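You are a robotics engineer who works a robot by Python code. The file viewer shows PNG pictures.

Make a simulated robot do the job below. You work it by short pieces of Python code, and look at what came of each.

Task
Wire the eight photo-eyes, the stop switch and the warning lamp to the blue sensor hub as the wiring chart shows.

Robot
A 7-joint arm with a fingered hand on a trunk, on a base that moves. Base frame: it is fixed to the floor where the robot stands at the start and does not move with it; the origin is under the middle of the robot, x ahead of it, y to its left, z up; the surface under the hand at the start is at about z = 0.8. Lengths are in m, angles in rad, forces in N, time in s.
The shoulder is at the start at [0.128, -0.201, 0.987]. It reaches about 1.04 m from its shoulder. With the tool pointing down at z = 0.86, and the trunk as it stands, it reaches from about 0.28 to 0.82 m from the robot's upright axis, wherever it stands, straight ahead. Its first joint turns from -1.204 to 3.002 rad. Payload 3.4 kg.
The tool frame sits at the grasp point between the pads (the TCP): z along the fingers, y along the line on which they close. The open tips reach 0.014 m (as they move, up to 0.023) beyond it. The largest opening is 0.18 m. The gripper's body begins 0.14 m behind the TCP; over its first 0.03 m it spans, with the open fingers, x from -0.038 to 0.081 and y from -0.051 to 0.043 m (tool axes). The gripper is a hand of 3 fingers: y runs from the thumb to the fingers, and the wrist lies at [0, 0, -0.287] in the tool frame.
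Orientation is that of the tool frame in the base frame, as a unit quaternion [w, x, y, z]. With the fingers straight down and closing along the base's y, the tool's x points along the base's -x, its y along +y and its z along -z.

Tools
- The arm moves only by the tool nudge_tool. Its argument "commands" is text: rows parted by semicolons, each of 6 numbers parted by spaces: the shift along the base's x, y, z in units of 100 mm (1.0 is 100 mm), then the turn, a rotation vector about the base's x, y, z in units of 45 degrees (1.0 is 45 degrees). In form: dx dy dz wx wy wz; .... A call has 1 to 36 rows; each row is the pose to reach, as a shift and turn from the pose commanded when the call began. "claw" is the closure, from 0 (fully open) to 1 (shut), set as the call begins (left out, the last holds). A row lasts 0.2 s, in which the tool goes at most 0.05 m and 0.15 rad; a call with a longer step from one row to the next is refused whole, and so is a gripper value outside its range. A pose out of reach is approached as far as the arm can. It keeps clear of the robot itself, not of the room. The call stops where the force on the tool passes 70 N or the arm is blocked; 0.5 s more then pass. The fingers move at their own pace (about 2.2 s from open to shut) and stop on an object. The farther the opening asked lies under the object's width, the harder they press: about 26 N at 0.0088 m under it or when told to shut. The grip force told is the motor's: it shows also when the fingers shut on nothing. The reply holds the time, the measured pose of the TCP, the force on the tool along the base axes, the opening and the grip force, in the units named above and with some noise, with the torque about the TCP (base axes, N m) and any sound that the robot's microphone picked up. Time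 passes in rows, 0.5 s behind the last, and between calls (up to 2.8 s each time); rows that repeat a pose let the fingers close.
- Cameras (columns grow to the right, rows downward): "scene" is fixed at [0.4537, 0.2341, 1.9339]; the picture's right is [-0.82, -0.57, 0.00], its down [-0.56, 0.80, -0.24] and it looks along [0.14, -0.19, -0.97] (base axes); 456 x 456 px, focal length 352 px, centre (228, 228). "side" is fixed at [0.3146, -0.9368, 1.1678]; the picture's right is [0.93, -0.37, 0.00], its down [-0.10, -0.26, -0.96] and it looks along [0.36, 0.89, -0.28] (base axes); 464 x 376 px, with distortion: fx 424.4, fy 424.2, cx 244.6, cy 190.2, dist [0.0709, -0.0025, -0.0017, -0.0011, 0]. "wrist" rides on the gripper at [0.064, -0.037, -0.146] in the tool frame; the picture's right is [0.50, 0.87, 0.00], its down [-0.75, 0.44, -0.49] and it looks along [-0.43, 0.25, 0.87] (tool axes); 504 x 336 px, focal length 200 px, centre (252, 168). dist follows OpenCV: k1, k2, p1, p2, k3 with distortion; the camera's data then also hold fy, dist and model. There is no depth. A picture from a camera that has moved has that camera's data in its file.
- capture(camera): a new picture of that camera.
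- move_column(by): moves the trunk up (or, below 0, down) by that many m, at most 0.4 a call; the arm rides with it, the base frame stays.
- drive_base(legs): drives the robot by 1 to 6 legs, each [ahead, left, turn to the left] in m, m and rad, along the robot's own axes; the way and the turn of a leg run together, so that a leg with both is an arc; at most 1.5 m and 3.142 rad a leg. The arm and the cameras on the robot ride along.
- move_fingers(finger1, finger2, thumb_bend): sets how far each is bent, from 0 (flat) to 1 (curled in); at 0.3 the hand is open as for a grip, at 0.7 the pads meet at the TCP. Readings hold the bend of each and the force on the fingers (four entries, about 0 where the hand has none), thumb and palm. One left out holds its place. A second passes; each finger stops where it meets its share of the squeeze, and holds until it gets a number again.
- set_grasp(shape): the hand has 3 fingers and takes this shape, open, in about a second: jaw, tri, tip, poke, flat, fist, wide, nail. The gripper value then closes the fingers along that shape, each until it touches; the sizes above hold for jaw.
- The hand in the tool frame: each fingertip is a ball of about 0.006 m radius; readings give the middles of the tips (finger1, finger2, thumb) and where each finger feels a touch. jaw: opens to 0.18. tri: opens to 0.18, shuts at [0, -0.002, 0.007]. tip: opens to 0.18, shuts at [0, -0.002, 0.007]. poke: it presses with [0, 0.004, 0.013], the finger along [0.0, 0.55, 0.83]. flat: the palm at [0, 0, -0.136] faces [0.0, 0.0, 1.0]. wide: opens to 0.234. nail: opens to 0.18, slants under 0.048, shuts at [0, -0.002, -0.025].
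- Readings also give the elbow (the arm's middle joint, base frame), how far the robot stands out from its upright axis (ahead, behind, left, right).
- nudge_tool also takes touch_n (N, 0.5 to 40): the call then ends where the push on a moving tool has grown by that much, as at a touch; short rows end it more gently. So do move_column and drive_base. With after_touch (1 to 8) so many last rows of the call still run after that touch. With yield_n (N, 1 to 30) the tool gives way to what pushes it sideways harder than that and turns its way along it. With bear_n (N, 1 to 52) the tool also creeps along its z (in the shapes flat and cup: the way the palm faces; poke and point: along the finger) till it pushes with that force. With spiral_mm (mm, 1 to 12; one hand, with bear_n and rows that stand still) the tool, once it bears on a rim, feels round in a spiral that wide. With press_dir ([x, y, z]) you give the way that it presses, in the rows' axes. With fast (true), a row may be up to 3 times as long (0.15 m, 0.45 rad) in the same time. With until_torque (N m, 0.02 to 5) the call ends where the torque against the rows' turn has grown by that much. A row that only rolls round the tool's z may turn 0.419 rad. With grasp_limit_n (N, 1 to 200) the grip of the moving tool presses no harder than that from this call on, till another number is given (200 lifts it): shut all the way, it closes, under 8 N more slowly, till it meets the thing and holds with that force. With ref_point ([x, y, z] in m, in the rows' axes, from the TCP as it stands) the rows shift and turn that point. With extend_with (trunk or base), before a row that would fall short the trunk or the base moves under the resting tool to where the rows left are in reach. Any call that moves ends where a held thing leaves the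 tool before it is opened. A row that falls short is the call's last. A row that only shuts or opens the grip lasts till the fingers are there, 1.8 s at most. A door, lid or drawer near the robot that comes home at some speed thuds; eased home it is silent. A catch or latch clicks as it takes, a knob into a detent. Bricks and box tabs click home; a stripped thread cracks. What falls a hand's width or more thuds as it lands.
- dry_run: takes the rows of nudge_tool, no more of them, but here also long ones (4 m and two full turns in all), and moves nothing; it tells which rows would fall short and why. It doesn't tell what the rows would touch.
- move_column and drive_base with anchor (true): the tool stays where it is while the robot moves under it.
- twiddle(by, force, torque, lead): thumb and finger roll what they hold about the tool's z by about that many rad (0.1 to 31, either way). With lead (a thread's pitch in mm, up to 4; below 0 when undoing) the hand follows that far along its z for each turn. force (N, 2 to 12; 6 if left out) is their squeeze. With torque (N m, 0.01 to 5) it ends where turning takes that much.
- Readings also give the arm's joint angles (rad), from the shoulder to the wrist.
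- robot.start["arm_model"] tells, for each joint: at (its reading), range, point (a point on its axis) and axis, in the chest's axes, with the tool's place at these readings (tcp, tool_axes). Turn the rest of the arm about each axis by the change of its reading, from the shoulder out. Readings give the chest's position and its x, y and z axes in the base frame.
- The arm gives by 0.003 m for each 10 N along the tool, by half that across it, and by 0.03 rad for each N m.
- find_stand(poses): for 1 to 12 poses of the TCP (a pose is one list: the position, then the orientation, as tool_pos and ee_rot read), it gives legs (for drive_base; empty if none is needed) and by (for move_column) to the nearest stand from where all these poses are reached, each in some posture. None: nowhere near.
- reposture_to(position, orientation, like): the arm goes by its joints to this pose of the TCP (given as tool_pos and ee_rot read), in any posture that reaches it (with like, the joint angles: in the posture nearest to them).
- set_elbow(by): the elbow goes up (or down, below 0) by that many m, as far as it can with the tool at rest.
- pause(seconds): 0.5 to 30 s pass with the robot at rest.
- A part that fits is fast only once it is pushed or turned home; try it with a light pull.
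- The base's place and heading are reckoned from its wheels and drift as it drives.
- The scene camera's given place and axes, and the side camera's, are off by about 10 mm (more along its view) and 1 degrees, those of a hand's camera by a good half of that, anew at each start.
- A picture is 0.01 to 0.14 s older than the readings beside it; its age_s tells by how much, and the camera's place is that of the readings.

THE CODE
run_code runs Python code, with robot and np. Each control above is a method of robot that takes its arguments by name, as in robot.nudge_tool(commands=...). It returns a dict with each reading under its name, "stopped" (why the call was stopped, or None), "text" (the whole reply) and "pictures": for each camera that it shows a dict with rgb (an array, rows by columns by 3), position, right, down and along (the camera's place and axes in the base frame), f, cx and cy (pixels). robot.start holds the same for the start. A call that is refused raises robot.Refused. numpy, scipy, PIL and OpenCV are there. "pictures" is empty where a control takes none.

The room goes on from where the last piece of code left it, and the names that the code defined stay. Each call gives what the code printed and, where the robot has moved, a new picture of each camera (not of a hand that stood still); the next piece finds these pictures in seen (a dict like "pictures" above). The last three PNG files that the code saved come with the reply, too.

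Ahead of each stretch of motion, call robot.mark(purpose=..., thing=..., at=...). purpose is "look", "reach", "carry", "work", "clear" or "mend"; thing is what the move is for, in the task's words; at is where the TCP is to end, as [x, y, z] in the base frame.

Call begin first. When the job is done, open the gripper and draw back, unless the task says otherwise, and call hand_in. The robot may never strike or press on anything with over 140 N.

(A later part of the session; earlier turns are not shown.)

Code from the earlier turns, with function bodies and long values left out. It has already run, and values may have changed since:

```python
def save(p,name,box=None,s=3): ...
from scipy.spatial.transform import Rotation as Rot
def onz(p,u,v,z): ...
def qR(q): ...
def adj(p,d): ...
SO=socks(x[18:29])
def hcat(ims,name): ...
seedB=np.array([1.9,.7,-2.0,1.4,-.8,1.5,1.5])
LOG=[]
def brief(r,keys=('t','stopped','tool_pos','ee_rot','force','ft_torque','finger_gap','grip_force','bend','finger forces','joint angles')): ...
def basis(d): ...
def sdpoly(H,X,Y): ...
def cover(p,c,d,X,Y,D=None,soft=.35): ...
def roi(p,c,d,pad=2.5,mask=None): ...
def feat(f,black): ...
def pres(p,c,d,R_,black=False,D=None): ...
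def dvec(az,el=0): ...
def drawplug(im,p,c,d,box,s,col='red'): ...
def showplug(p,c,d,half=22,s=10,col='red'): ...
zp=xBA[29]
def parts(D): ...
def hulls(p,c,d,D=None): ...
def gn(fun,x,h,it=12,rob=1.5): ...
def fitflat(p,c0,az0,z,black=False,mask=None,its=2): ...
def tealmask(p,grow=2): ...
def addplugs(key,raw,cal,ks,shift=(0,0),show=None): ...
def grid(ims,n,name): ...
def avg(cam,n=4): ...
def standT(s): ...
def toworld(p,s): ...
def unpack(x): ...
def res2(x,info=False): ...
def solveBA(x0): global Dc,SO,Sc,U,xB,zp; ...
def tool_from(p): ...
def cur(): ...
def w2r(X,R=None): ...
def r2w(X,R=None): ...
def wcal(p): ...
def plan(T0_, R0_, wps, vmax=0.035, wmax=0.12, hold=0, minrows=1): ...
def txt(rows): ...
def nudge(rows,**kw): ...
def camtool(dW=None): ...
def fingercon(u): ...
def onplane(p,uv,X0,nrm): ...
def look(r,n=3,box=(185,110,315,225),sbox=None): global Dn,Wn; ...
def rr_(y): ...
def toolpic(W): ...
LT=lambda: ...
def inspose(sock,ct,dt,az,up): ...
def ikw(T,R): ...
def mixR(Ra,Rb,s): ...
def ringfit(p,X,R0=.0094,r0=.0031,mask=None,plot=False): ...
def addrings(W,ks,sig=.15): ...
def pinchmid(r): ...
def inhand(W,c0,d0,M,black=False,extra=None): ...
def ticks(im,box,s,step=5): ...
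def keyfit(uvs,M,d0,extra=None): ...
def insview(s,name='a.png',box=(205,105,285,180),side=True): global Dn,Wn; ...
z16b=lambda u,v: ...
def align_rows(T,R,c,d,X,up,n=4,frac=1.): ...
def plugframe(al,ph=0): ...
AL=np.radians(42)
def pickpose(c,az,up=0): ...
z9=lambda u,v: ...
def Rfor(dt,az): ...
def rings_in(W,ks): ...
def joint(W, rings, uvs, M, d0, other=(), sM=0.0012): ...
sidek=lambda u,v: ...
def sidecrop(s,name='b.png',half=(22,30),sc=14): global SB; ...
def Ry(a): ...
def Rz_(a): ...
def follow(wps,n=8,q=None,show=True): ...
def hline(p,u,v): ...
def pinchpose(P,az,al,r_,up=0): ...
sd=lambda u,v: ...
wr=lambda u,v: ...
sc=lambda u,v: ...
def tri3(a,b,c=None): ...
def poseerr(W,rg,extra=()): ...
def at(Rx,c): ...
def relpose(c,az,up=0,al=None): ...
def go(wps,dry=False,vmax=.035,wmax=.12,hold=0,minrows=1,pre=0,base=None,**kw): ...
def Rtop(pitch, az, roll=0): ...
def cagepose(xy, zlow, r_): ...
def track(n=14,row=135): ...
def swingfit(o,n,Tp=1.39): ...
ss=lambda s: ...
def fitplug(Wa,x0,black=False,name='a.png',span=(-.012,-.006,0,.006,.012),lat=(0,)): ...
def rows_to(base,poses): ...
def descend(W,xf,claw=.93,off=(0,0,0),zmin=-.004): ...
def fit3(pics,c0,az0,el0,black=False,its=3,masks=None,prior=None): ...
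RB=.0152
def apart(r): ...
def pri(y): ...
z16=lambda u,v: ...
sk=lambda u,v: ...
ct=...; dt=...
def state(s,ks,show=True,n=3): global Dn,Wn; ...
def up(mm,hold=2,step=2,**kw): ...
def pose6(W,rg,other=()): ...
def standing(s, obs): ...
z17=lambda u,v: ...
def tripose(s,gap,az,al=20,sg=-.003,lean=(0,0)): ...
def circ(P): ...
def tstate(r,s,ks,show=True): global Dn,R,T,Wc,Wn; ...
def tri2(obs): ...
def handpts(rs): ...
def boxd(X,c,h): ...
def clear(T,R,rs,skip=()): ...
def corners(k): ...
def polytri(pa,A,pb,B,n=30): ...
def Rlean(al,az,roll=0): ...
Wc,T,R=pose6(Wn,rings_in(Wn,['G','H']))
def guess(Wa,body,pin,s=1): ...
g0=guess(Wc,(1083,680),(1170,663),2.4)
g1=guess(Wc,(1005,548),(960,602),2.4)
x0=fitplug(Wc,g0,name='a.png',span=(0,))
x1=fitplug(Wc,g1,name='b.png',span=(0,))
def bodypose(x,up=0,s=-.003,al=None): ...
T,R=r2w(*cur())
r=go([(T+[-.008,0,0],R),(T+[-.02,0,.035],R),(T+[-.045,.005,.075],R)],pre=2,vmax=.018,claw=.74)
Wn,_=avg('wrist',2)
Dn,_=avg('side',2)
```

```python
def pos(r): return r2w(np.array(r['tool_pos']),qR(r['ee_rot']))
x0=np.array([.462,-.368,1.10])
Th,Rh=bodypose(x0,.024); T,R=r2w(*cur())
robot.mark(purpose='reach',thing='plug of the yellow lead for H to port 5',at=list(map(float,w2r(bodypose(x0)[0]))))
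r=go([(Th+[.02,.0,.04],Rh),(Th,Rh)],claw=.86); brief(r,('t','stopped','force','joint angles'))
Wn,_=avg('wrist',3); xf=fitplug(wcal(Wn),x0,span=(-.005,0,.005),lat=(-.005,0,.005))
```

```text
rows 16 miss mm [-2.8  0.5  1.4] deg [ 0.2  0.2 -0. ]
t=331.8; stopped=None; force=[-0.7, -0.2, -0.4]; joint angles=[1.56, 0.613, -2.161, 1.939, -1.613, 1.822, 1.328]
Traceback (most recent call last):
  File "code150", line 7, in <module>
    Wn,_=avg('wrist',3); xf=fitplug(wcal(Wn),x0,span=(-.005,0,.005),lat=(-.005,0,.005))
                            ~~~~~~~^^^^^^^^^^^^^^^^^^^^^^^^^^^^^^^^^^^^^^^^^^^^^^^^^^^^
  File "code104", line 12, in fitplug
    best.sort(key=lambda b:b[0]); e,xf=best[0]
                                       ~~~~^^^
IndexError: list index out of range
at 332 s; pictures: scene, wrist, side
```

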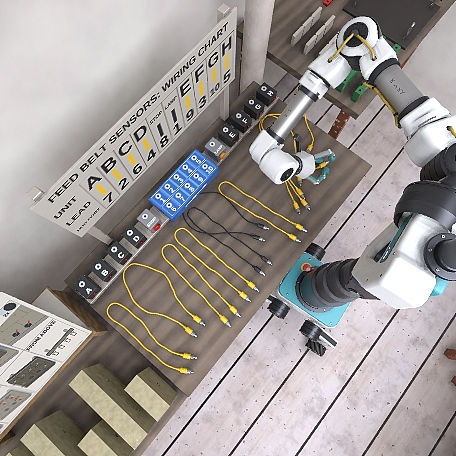

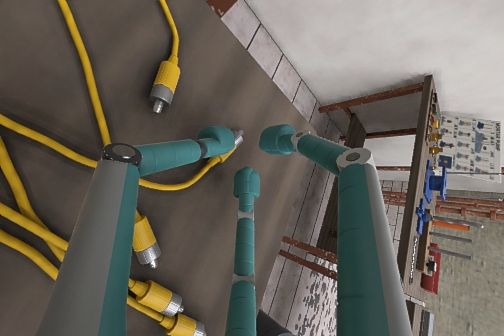

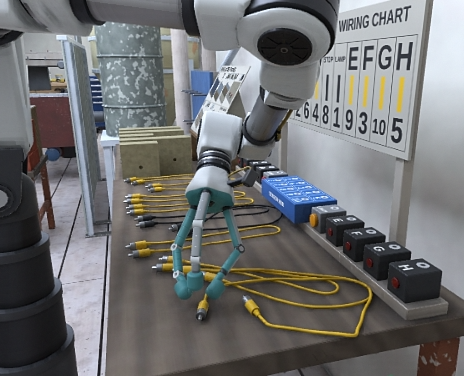

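```python
Wa=wcal(Wn); Dn,_=avg('side',4); Da=adj(Dn,U['D'])
xa,e=fitflat(Da,x0,x0[2],zp,black=False,mask=tealmask(Da),its=3); print('side',xa,e)
xb,e=fitflat(Wa,xa,xa[2],zp,black=False,mask=tealmask(Wa),its=3); print('wrist',xb,e)
hcat([showplug(Wa,np.r_[xb[:2],zp],dvec(xb[2]),30,13),showplug(Da,np.r_[xa[:2],zp],dvec(xa[2]),20,19)],'a.png')
x1w=fitplug(Wa,x1,name=None,span=(0,)); x1s,e=fitflat(Da,x1,x1[2],zp,black=False,mask=tealmask(Da),its=3); print(x1s,x1w-x1s)
```

```text
side [ 0.4635 -0.3724  1.1227] 1.059889600697917
wrist [ 0.4658 -0.3718  1.1516] 0.8996595422586307
plug [ 0.535  -0.4013 -1.4293] moved mm [7.8 0.2] deg -2.0 e [np.float64(0.87)]
[ 0.5336 -0.3989 -1.5127] [ 0.0014 -0.0023  0.0833]
at 332 s; pictures: a.png
```

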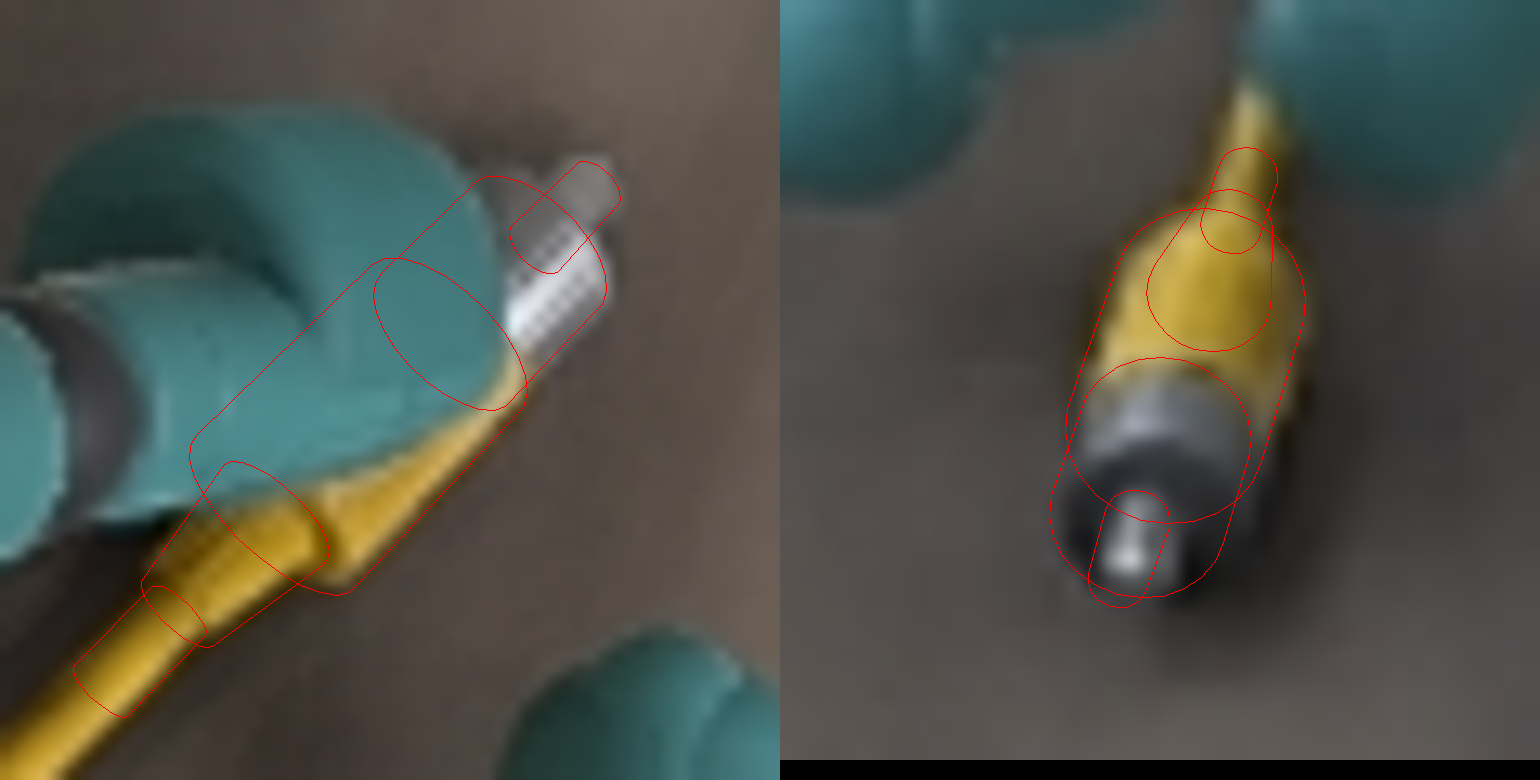

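```python
def descend(W,xf,claw=.888,off=(0,0,0),zmin=-.004,s=-.003):
    T,R=r2w(*tool_from(W)); Tp,Rp=bodypose(xf,0,s); Tp=Tp+off; h=T[2]-Tp[2]
    ups=list(np.arange(h-.004,.0045,-.0045))+list(np.arange(.003,zmin-1e-6,-.00175)); P=[]
    for u in ups:
        s=np.clip((h-u)/(h-.011),0,1); P.append((np.r_[T[:2]+(Tp[:2]-T[:2])*s,Tp[2]+u],mixR(R,Rp,s)))
    P.append((P[-1][0]+[0,0,.0004],Rp))
    r=nudge(rows_to((T,R),P),claw=claw,touch_n=1.6,after_touch=1,grasp_limit_n=16)
    T2,R2=pos(r); print('end - plan mm',np.round((T2-Tp)*1000,1),'rows',len(P),r['stopped'],r['force'],r['finger forces']); return r
r=descend(Wn,xb)
Wn,_=avg('wrist',3); Wa=wcal(Wn); xc,e=fitflat(Wa,xb,xb[2],zp,black=False,mask=tealmask(Wa),its=3); print(xc-xb)
T,R=r2w(*tool_from(Wn)); tips=T+np.array(r['fingertips'])@R.T; dv=dvec(xc[2]); nv=np.array([-dv[1],dv[0],0]); Q=tips-np.r_[xc[:2],zp]
print('tips: along(cable side +), across, up mm\n',np.round(np.c_[Q@dv,Q@nv,Q[:,2]]*1e3,1)); showplug(Wa,np.r_[xc[:2],zp],dv,35,12).save('a.png')
```

```text
end - plan mm [ 0.1  0.9 -1.1] rows 10 None [-0.9, 1.2, 2.8] [0.1, 0.0, 0.0, 0.1, 1.3, 0.0]
[ 0.0003 -0.0001 -0.0178]
tips: along(cable side +), across, up mm
 [[ 11.9   0.3  16.3]
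 [ -4.1 -14.1  -0.5]
 [ -3.7  13.8  -1.9]]
at 335 s; pictures: scene, wrist, side, a.png
```

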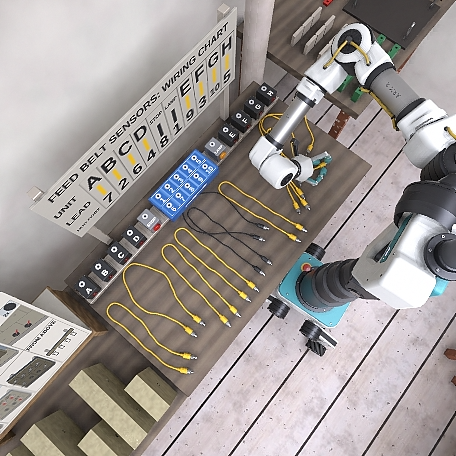

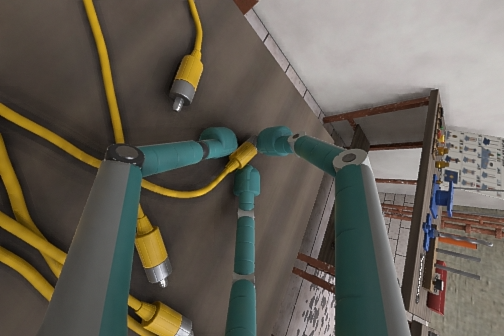

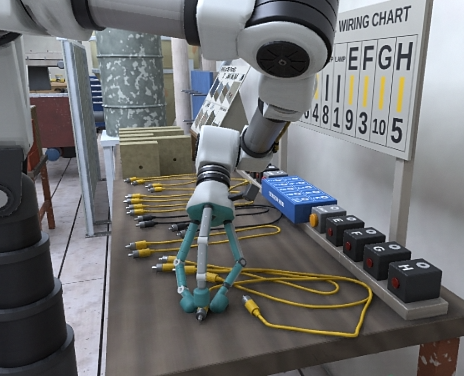

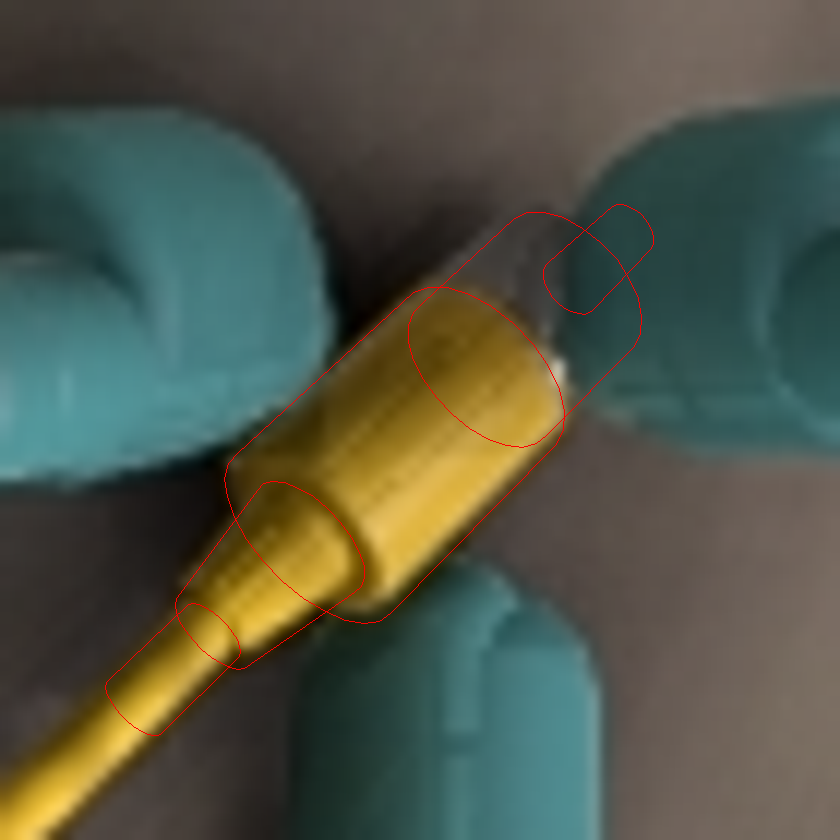

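```python
r=robot.move_fingers(finger1=.59,finger2=.81,thumb_bend=.81); LOG.append(r); brief(r,('t','force','finger forces','bend','fingertips','touch')); apart(r)
Tins,Rins_=inspose(SO['5'],ct,dt,.25,.015)
robot.mark(purpose='carry',thing='plug of the yellow lead to hub port 5',at=list(map(float,w2r(Tins))))
r=up(20,hold=0,step=7); 
Wn,_=avg('wrist',3); showplug(toolpic(Wn),ct,dt,35,12).save('a.png')
```

```text
t=335.6; force=[-0.4, 0.4, 0.1]; finger forces=[0.1, 8.2, 0.0, 0.0, 8.3, 0.0]; bend=[0.59, 0.7, 0.66]; fingertips=[[0.0272, 0.0157, 0.0067], [-0.0045, 0.0087, 0.0044], [0.0007, -0.0133, 0.0057]]; touch=[None, [-0.0049, 0.0051, 0.0053], [-0.0006, -0.0103, 0.0064]]
tips apart 22.6 touches apart 16.0 psi [36.  3.]
t 336.8 None pos [0.4664, -0.3708, 0.8381] mean F None F [-0.4, 0.5, 0.0] fingers [0.1, 8.0, 0.0, 0.0, 8.4, 0.0] [[0.0272, 0.0157, 0.0067], [-0.0045, 0.0087, 0.0044], [0.0007, -0.0133, 0.0057]]
tips apart 22.6 touches apart 14.6 psi [ 21. -11.]
at 337 s; pictures: scene, wrist, side, a.png
```

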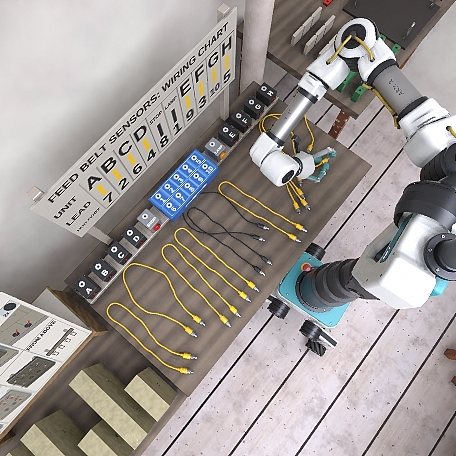

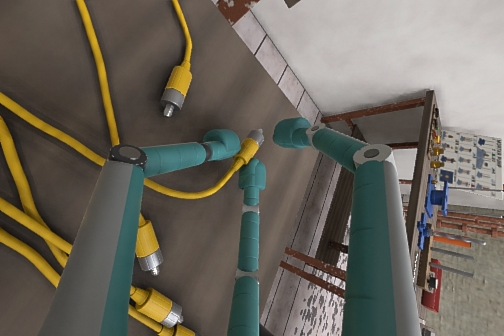

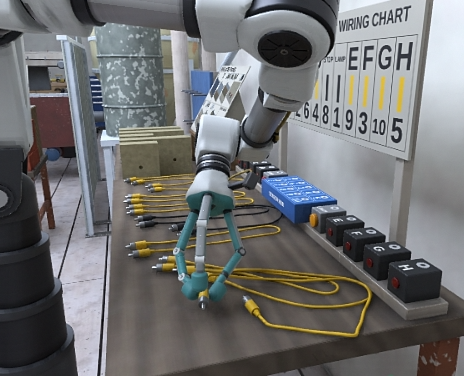

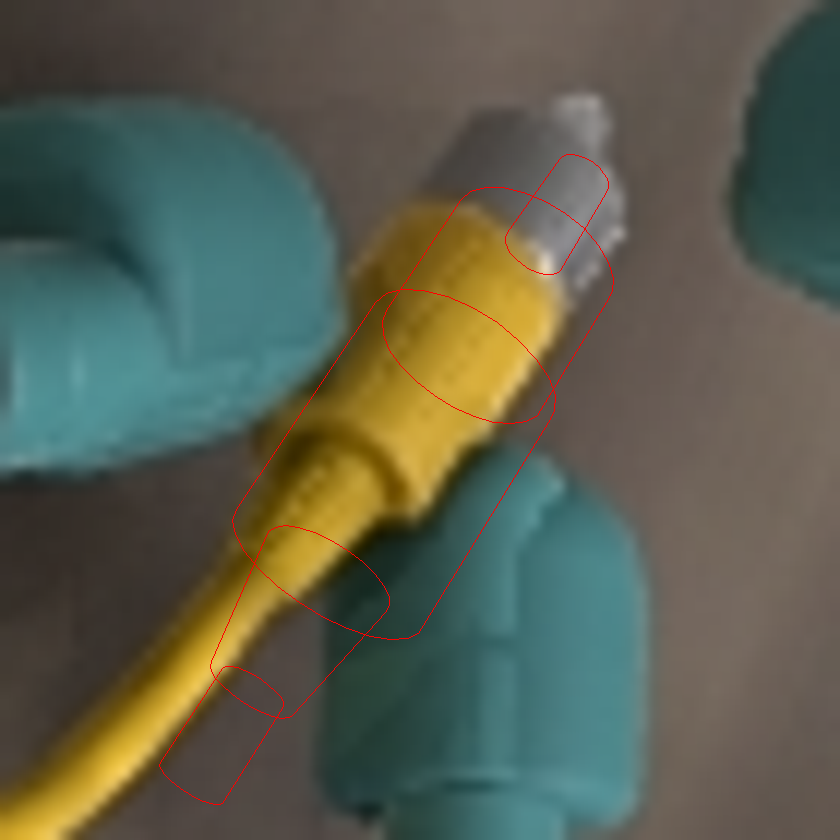

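```python
Dn,_=avg('side',4); Da=adj(Dn,U['D']); Wa=wcal(Wn); T,R=r2w(*tool_from(Wn))
M=(np.array(r['fingertips'][1])+np.array(r['fingertips'][2]))/2
c0=T+R@(M+dt*.004); dw=R@dt
def azel(d): 
    for el in(np.arcsin(d[2]),-np.arcsin(d[2])):
        az=np.arctan2(-d[1],-d[0])
        if np.allclose(dvec(az,el),d,atol=1e-3): return az,el
az,el=azel(dw/np.linalg.norm(dw))
y,e=fit3([Wa,Da],c0,az,el,masks=[tealmask(Wa),tealmask(Da)],its=4); c,d=y[:3],dvec(y[3],y[4]); print(e,R.T@(c-T),R.T@d,M)
hcat([showplug(Wa,c,d,35,12),showplug(Da,c,d,20,20)],'a.png')
```

```text
0.9290333918904279 [-0.0004 -0.0016  0.0111] [0.5644 0.2165 0.7966] [-0.0019 -0.0023  0.0051]
at 337 s; pictures: a.png
```

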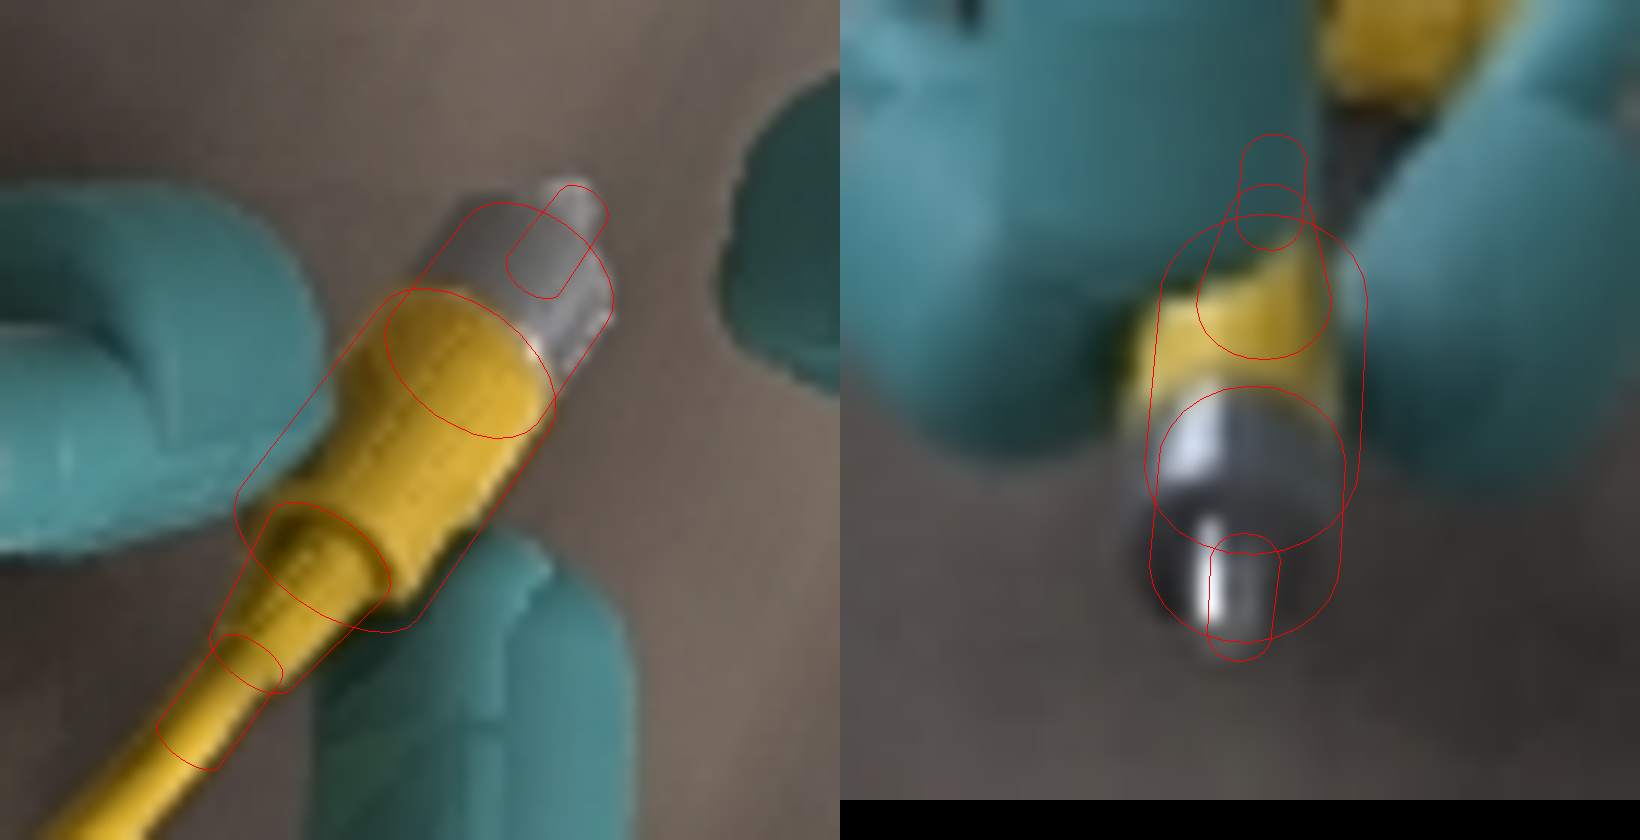

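```python
ct,dt=R.T@(c-T),R.T@d
def carry(s,az,up=.015,zmid=.95,dry=False,off=(0,0,0),vmax=.03,via=None,**kw):
    T,R=r2w(*cur()); Ti,Ri=inspose(SO[s],ct,dt,az,up); Ti=Ti+off
    back=-np.array([np.cos(az),np.sin(az),0])
    wps=[(T+(Ti-T)*[.12,.12,0]+[0,0,(zmid-T[2])*.55],mixR(R,Ri,.12)),(np.r_[(T+(Ti-T)*.55)[:2],zmid] if via is None else np.array(via),mixR(R,Ri,.65)),(Ti+back*.025+[0,0,max(.022,zmid-.012-Ti[2])],Ri),(Ti,Ri)]
    if dry:
        P=[(T,R)]+wps
        print('clear',min((clear(a[0]+(b[0]-a[0])*u,mixR(a[1],b[1],u),[.031,.012,.012])[0] for a,b in zip(P[:-1],P[1:]) for u in(.33,.66,1)),key=lambda kv:kv[1][0]))
        follow(wps)
    return go(wps,dry=dry,vmax=vmax,**kw)
d_=carry('5',.25,dry=True)
if 'every row' in d_['text']:
    r=carry('5',.25,off=(.002,-.0005,0)); brief(r,('t','stopped','force','finger forces','fingertips','touch')); apart(r)
    T,R=insview('5',box=(215,100,295,180))
```

```text
clear ('hub', (22, 0))
[ 0.511 -0.339  0.9  ] [ 1.81  0.63 -2.19  1.97 -1.5   1.71  1.3 ] e 0.000 worst 0.26 elbow [ 0.54 -0.49  1.3 ]
[ 0.661 -0.233  0.95 ] [ 1.78  0.87 -1.82  1.99 -1.67  1.36  1.63] e 0.000 worst 0.34 elbow [ 0.48 -0.56  1.29]
[ 0.794 -0.127  0.942] [ 1.53  0.76 -1.6   1.91 -2.15  1.07  2.13] e 0.000 worst 0.54 elbow [ 0.51 -0.52  1.23]
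[ 0.818 -0.121  0.92 ] [ 1.45  0.72 -1.55  1.81 -2.18  1.05  2.07] e 0.000 worst 0.62 elbow [ 0.52 -0.51  1.2 ]
19 every row is in reach
rows 19 miss mm [-1.8 -0.6  1.5] deg [0.  0.1 0. ]
t=341.1; stopped=None; force=[0.6, -0.1, -0.8]; finger forces=[0.1, 8.1, 0.1, 0.0, 8.1, 0.0]; fingertips=[[0.0272, 0.0157, 0.0067], [-0.0045, 0.0087, 0.0044], [0.0007, -0.0133, 0.0057]]; touch=[None, [-0.0037, 0.0038, 0.0049], [-0.0012, -0.0101, 0.0062]]
tips apart 22.6 touches apart 14.2 psi [19.  6.]
at 341 s; pictures: scene, wrist, side, a.png, b.png
```

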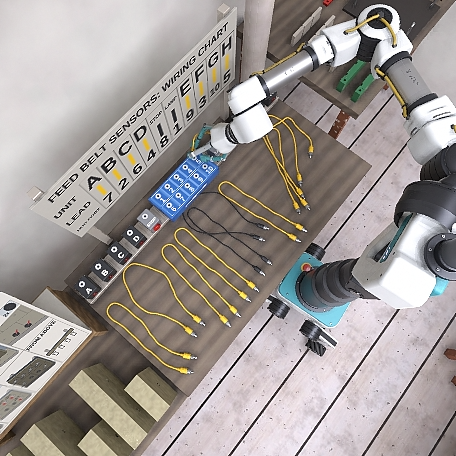

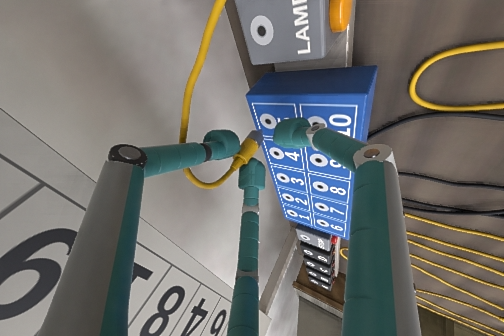

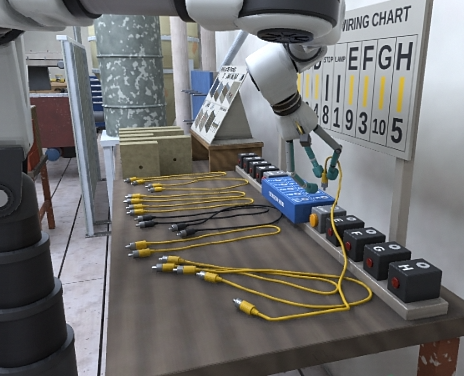

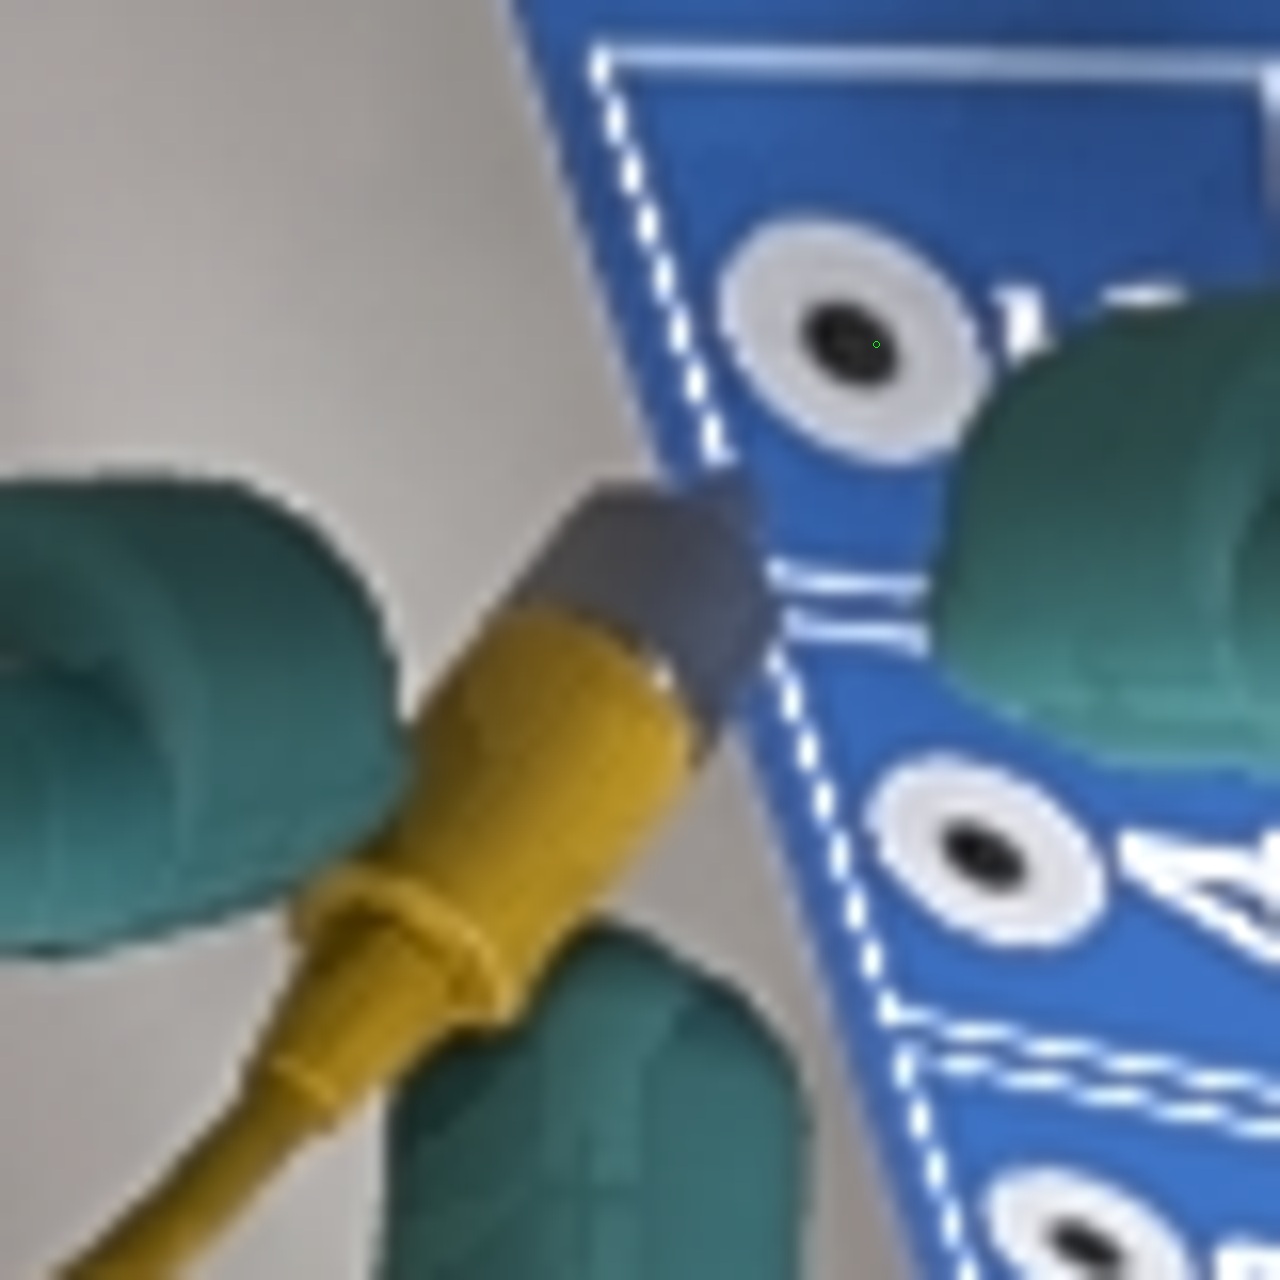

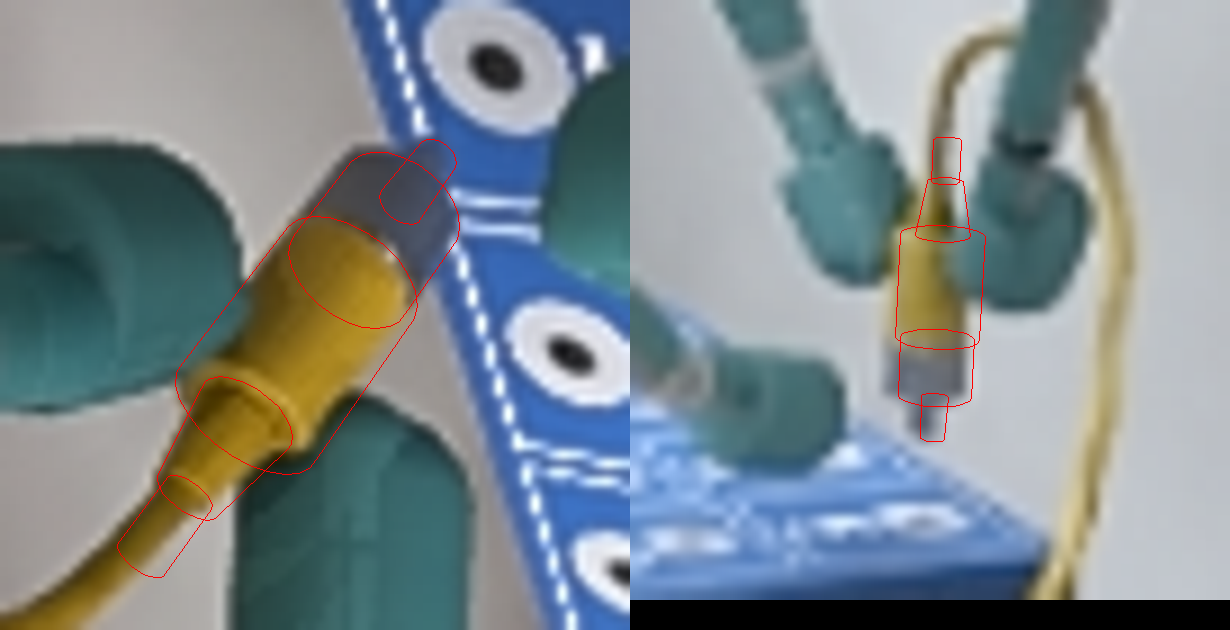

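```python
rg=rings_in(Wn,['5','4','3','9','8','LAMP','2','7']); Wc,T,R=pose6(Wn,rg)
zz=lambda u,v:np.array((215+u/16,100+v/16))
uvs=[zz(298,1098),zz(405,958),zz(724,500)]
M=pinchmid(r); c1,d1,res=keyfit(uvs,M,dt); print('clicks',c1,d1,np.round(res,1),'lean',np.round(np.degrees((R@d1)[:2]),1),'tip',np.round((T+R@(c1+d1*LT())-SO['5'])*1e3,1))
Da=adj(Dn,U['D'])
# fit with tilts about the vertical as parameters
def fitv(pics,c0,d0,masks,black=False,prior=None,its=3):
    u,v=basis(d0); un=lambda y:(y[:3],(d0+u*y[3]+v*y[4])/np.linalg.norm(d0+u*y[3]+v*y[4])); y=np.r_[c0,0,0]
    for it in range(its):
        Rs=[roi(p,*un(y),mask=m) for p,m in zip(pics,masks)]
        def fun(y):
            o=[pres(p,*un(y),R_,black) for p,R_ in zip(pics,Rs)]
            if prior: o.append(np.atleast_1d(prior(*un(y))))
            return np.concatenate(o)
        y,r_=gn(fun,y,[5e-5]*3+[3e-3]*2)
    return *un(y),np.sqrt(np.mean(r_**2))
c2,d2,e=fitv([Wc,Da],T+R@c1,R@d1,[tealmask(Wc),tealmask(Da)]); print('auto',R.T@(c2-T),R.T@d2,e,'lean',np.round(np.degrees(d2[:2]),1),'tip',np.round((c2+d2*LT()-SO['5'])*1e3,1))
Dg=dict(Da); Dg['rgb']=(255*(Dn['rgb']/255.)**.7).astype(np.uint8)
hcat([showplug(Wc,T+R@c1,R@d1,32,12),showplug(Dg,T+R@c1,R@d1,20,19)],'a.png'); hcat([showplug(Wc,c2,d2,32,12),showplug(Dg,c2,d2,20,19)],'b.png')
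```

```text
ring 5 [1.8 0.  0. ] 0.84
ring 4 [ 1.6 -0.2  0. ] 1.3
ring 3 [ 1.3 -0.5  0. ] 0.8
ring 9 [ 1.6 -0.3  0. ] 0.96
ring 8 [ 1.4 -0.4  0. ] 1.82
ring LAMP [ 2.2 -0.   0. ] 0.82
ring 2 [ 1.1 -0.8  0. ] 1.61
ring 7 [ 1.2 -0.7  0. ] 1.81
pose6 mm [-1.8 -0.1 -0. ] deg [ 0.21 -0.06 -0.14] rms 0.17
clicks [ 0.0007 -0.0024  0.0098] [0.5884 0.1989 0.7837] [ 0.4  0.5 -0.5 -0.6  0.1  0.1  0. ] lean [-0.6 -1.6] tip [-1.9 -2.6 16.4]
auto [-0.0016 -0.0009  0.0152] [0.7548 0.21   0.6214] 1.6653867264894815 lean [-11.6  -8.9] tip [-4.1 -2.6 14.1]
at 341 s; pictures: a.png, b.png
```

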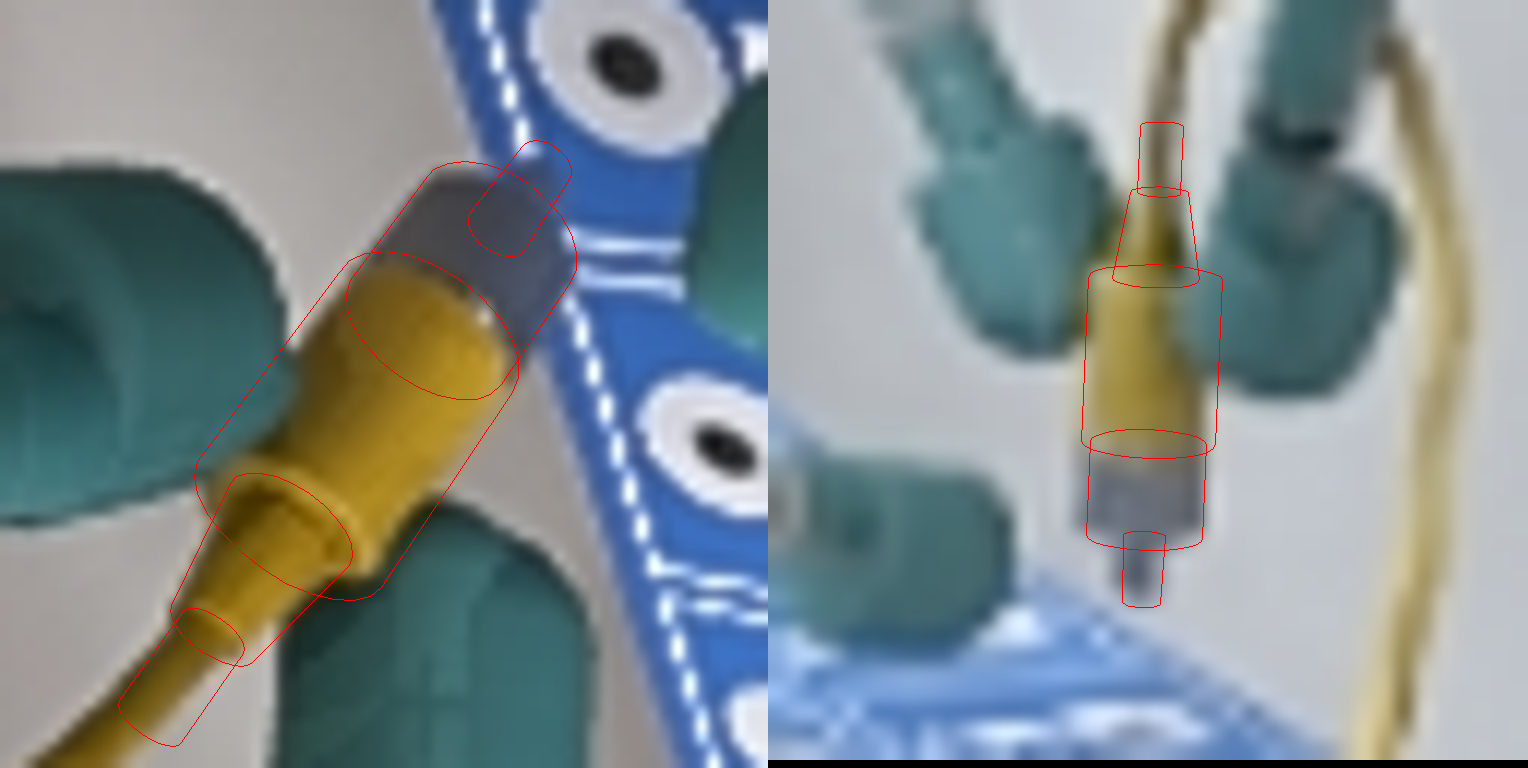

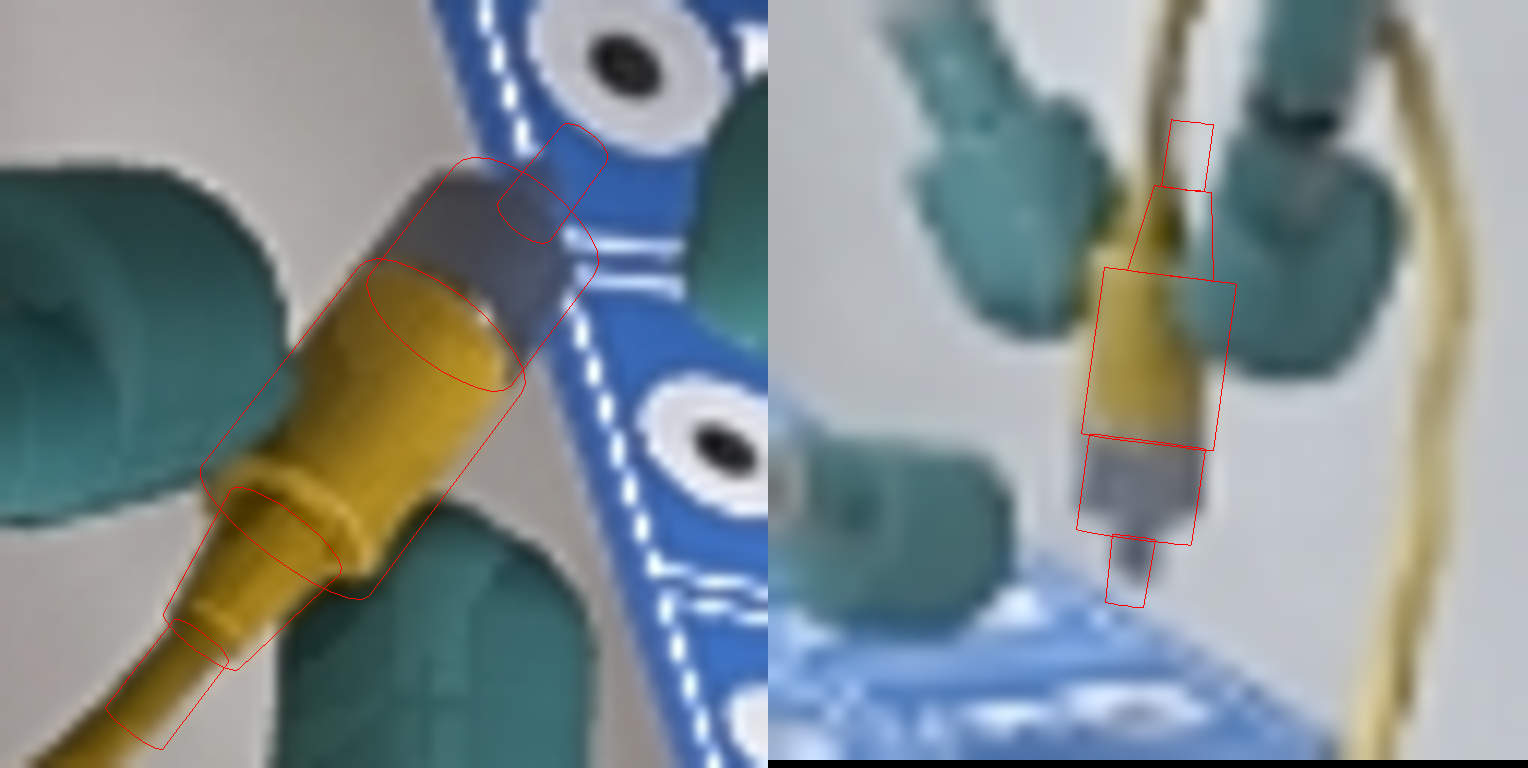

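```python
ct,dt=c1,d1
robot.mark(purpose='work',thing='plug into hub port 5',at=list(map(float,w2r(inspose(SO['5'],ct,dt,.25,-.008)[0]))))
r=robot.move_fingers(finger1=.645); LOG.append(r)
r=nudge(align_rows(T,R,ct,dt,SO['5'],.003,n=3)); brief(r,('t','force','finger forces','fingertips','touch'))
def istate(r,s,ks,name='a.png',side=True,n=4):
    global Wn,Wc,T,R,Dn,Dg
    import io,contextlib
    Wn,_=avg('wrist',n)
    with contextlib.redirect_stdout(io.StringIO()): rg=rings_in(Wn,ks)
    Wc,T,R=pose6(Wn,rg); c,d=T+R@ct,R@dt
    print('t',r['t'],(r['stopped'] or '')[:40],'| rings',len(rg),'tip',np.round((c+d*LT()-SO[s])*1e3,1),'top leans',np.round(-np.degrees(d[:2]),1),'F',r.get('mean force') or r['force'],'M',r['ft_torque'],'ff',[r['finger forces'][i] for i in(0,1,4)],[l for l in r['text'].split('\n') if 'sound' in l or 'hear' in l or 'click' in l])
    ims=[showplug(Wc,c,d,32,12)]
    if side:
        Dn,_=avg('side',n); Dg=adj(Dn,U['D']); Dg['rgb']=(255*(Dn['rgb']/255.)**.7).astype(np.uint8); ims.append(showplug(Dg,c,d,20,19))
    hcat(ims,name)
K5=['5','4','3','9','8','LAMP','2','7']
istate(r,'5',K5)
```

```text
t=343.2; force=[-0.6, -0.5, -0.8]; finger forces=[0.0, 8.0, 0.1, 0.1, 8.0, 0.0]; fingertips=[[0.0186, 0.01, 0.007], [-0.0045, 0.0087, 0.0044], [0.0007, -0.0133, 0.0057]]; touch=[None, [-0.004, 0.0037, 0.0043], [-0.0002, -0.0103, 0.0054]]
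pose6 mm [-2.4 -0.1 -0.1] deg [ 0.06 -0.11 -0.18] rms 0.27
t 343.2  | rings 8 tip [0.3 0.  2.5] top leans [-0.  -0.2] F [-0.6, -0.5, -0.8] M [0.01, 0.0, -0.04] ff [0.0, 8.0, 8.0] []
at 343 s; pictures: scene, wrist, side, a.png
```

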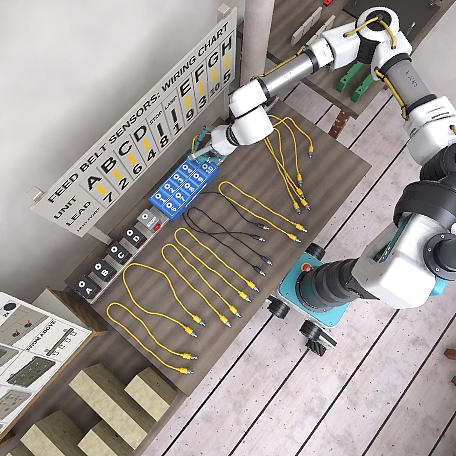

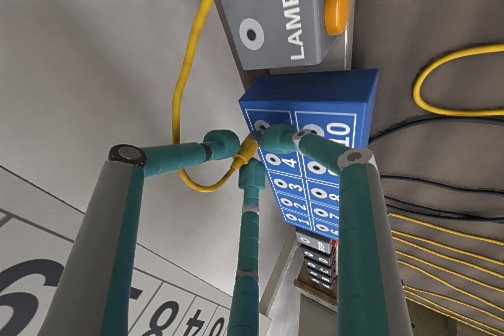

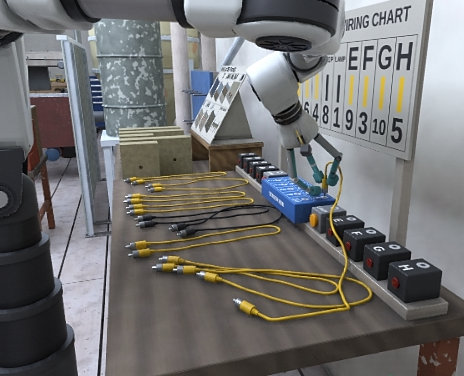

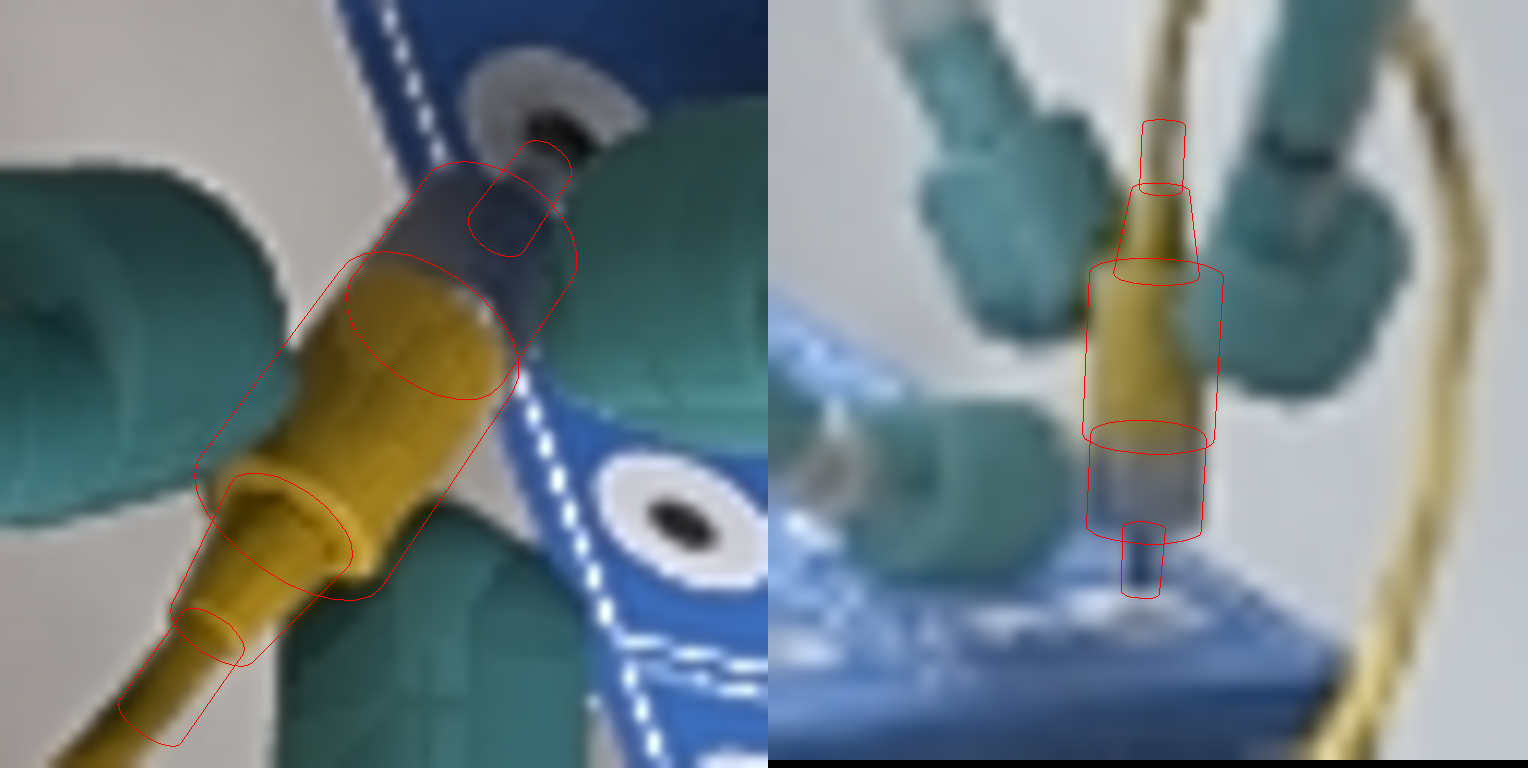

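```python
def step(dx,dy,dz,n=None,hold=5,**kw):
    v=np.array([dx,dy,dz])*1e-3; n=n or max(1,int(np.ceil(np.linalg.norm(v)/.0013)))
    P=np.outer(np.r_[np.linspace(0,1,n+1)[1:],np.ones(hold)],v); return nudge(np.c_[P,np.zeros_like(P)],**kw)
for k,dz in enumerate([-4.5,-2,-2,-2,-2,-2]):
    r=step(0,0,dz); istate(r,'5',K5,name='abc'[k%3]+'.png')
    if r['stopped'] or r['mean force'][2]>3.6: break
```

```text
pose6 mm [-2.9  1.2 -0.9] deg [ 0.17 -0.08 -0.19] rms 0.19
t 345.1  | rings 7 tip [-0.3  0.  -1.5] top leans [-0.1 -0.2] F [-0.31, -0.59, 1.88] M [0.0, -0.01, -0.01] ff [0.0, 8.0, 8.5] []
pose6 mm [-2.9  0.8 -0.8] deg [ 0.08 -0.18 -0.19] rms 0.24
t 346.6  | rings 7 tip [ 0.  -0.1 -2.4] top leans [-0.  -0.2] F [-0.29, -0.47, 3.35] M [0.01, -0.05, -0.03] ff [0.1, 8.3, 8.6] []
pose6 mm [-1.9  1.1 -0.4] deg [ 0.13 -0.03 -0.18] rms 0.09
t 348.1  | rings 7 tip [-0.   0.5 -3.3] top leans [-0.2 -0.2] F [0.18, -0.63, 4.69] M [-0.03, -0.04, -0.01] ff [0.0, 8.2, 8.8] []
at 348 s; pictures: scene, wrist, side, a.png, b.png, c.png
```

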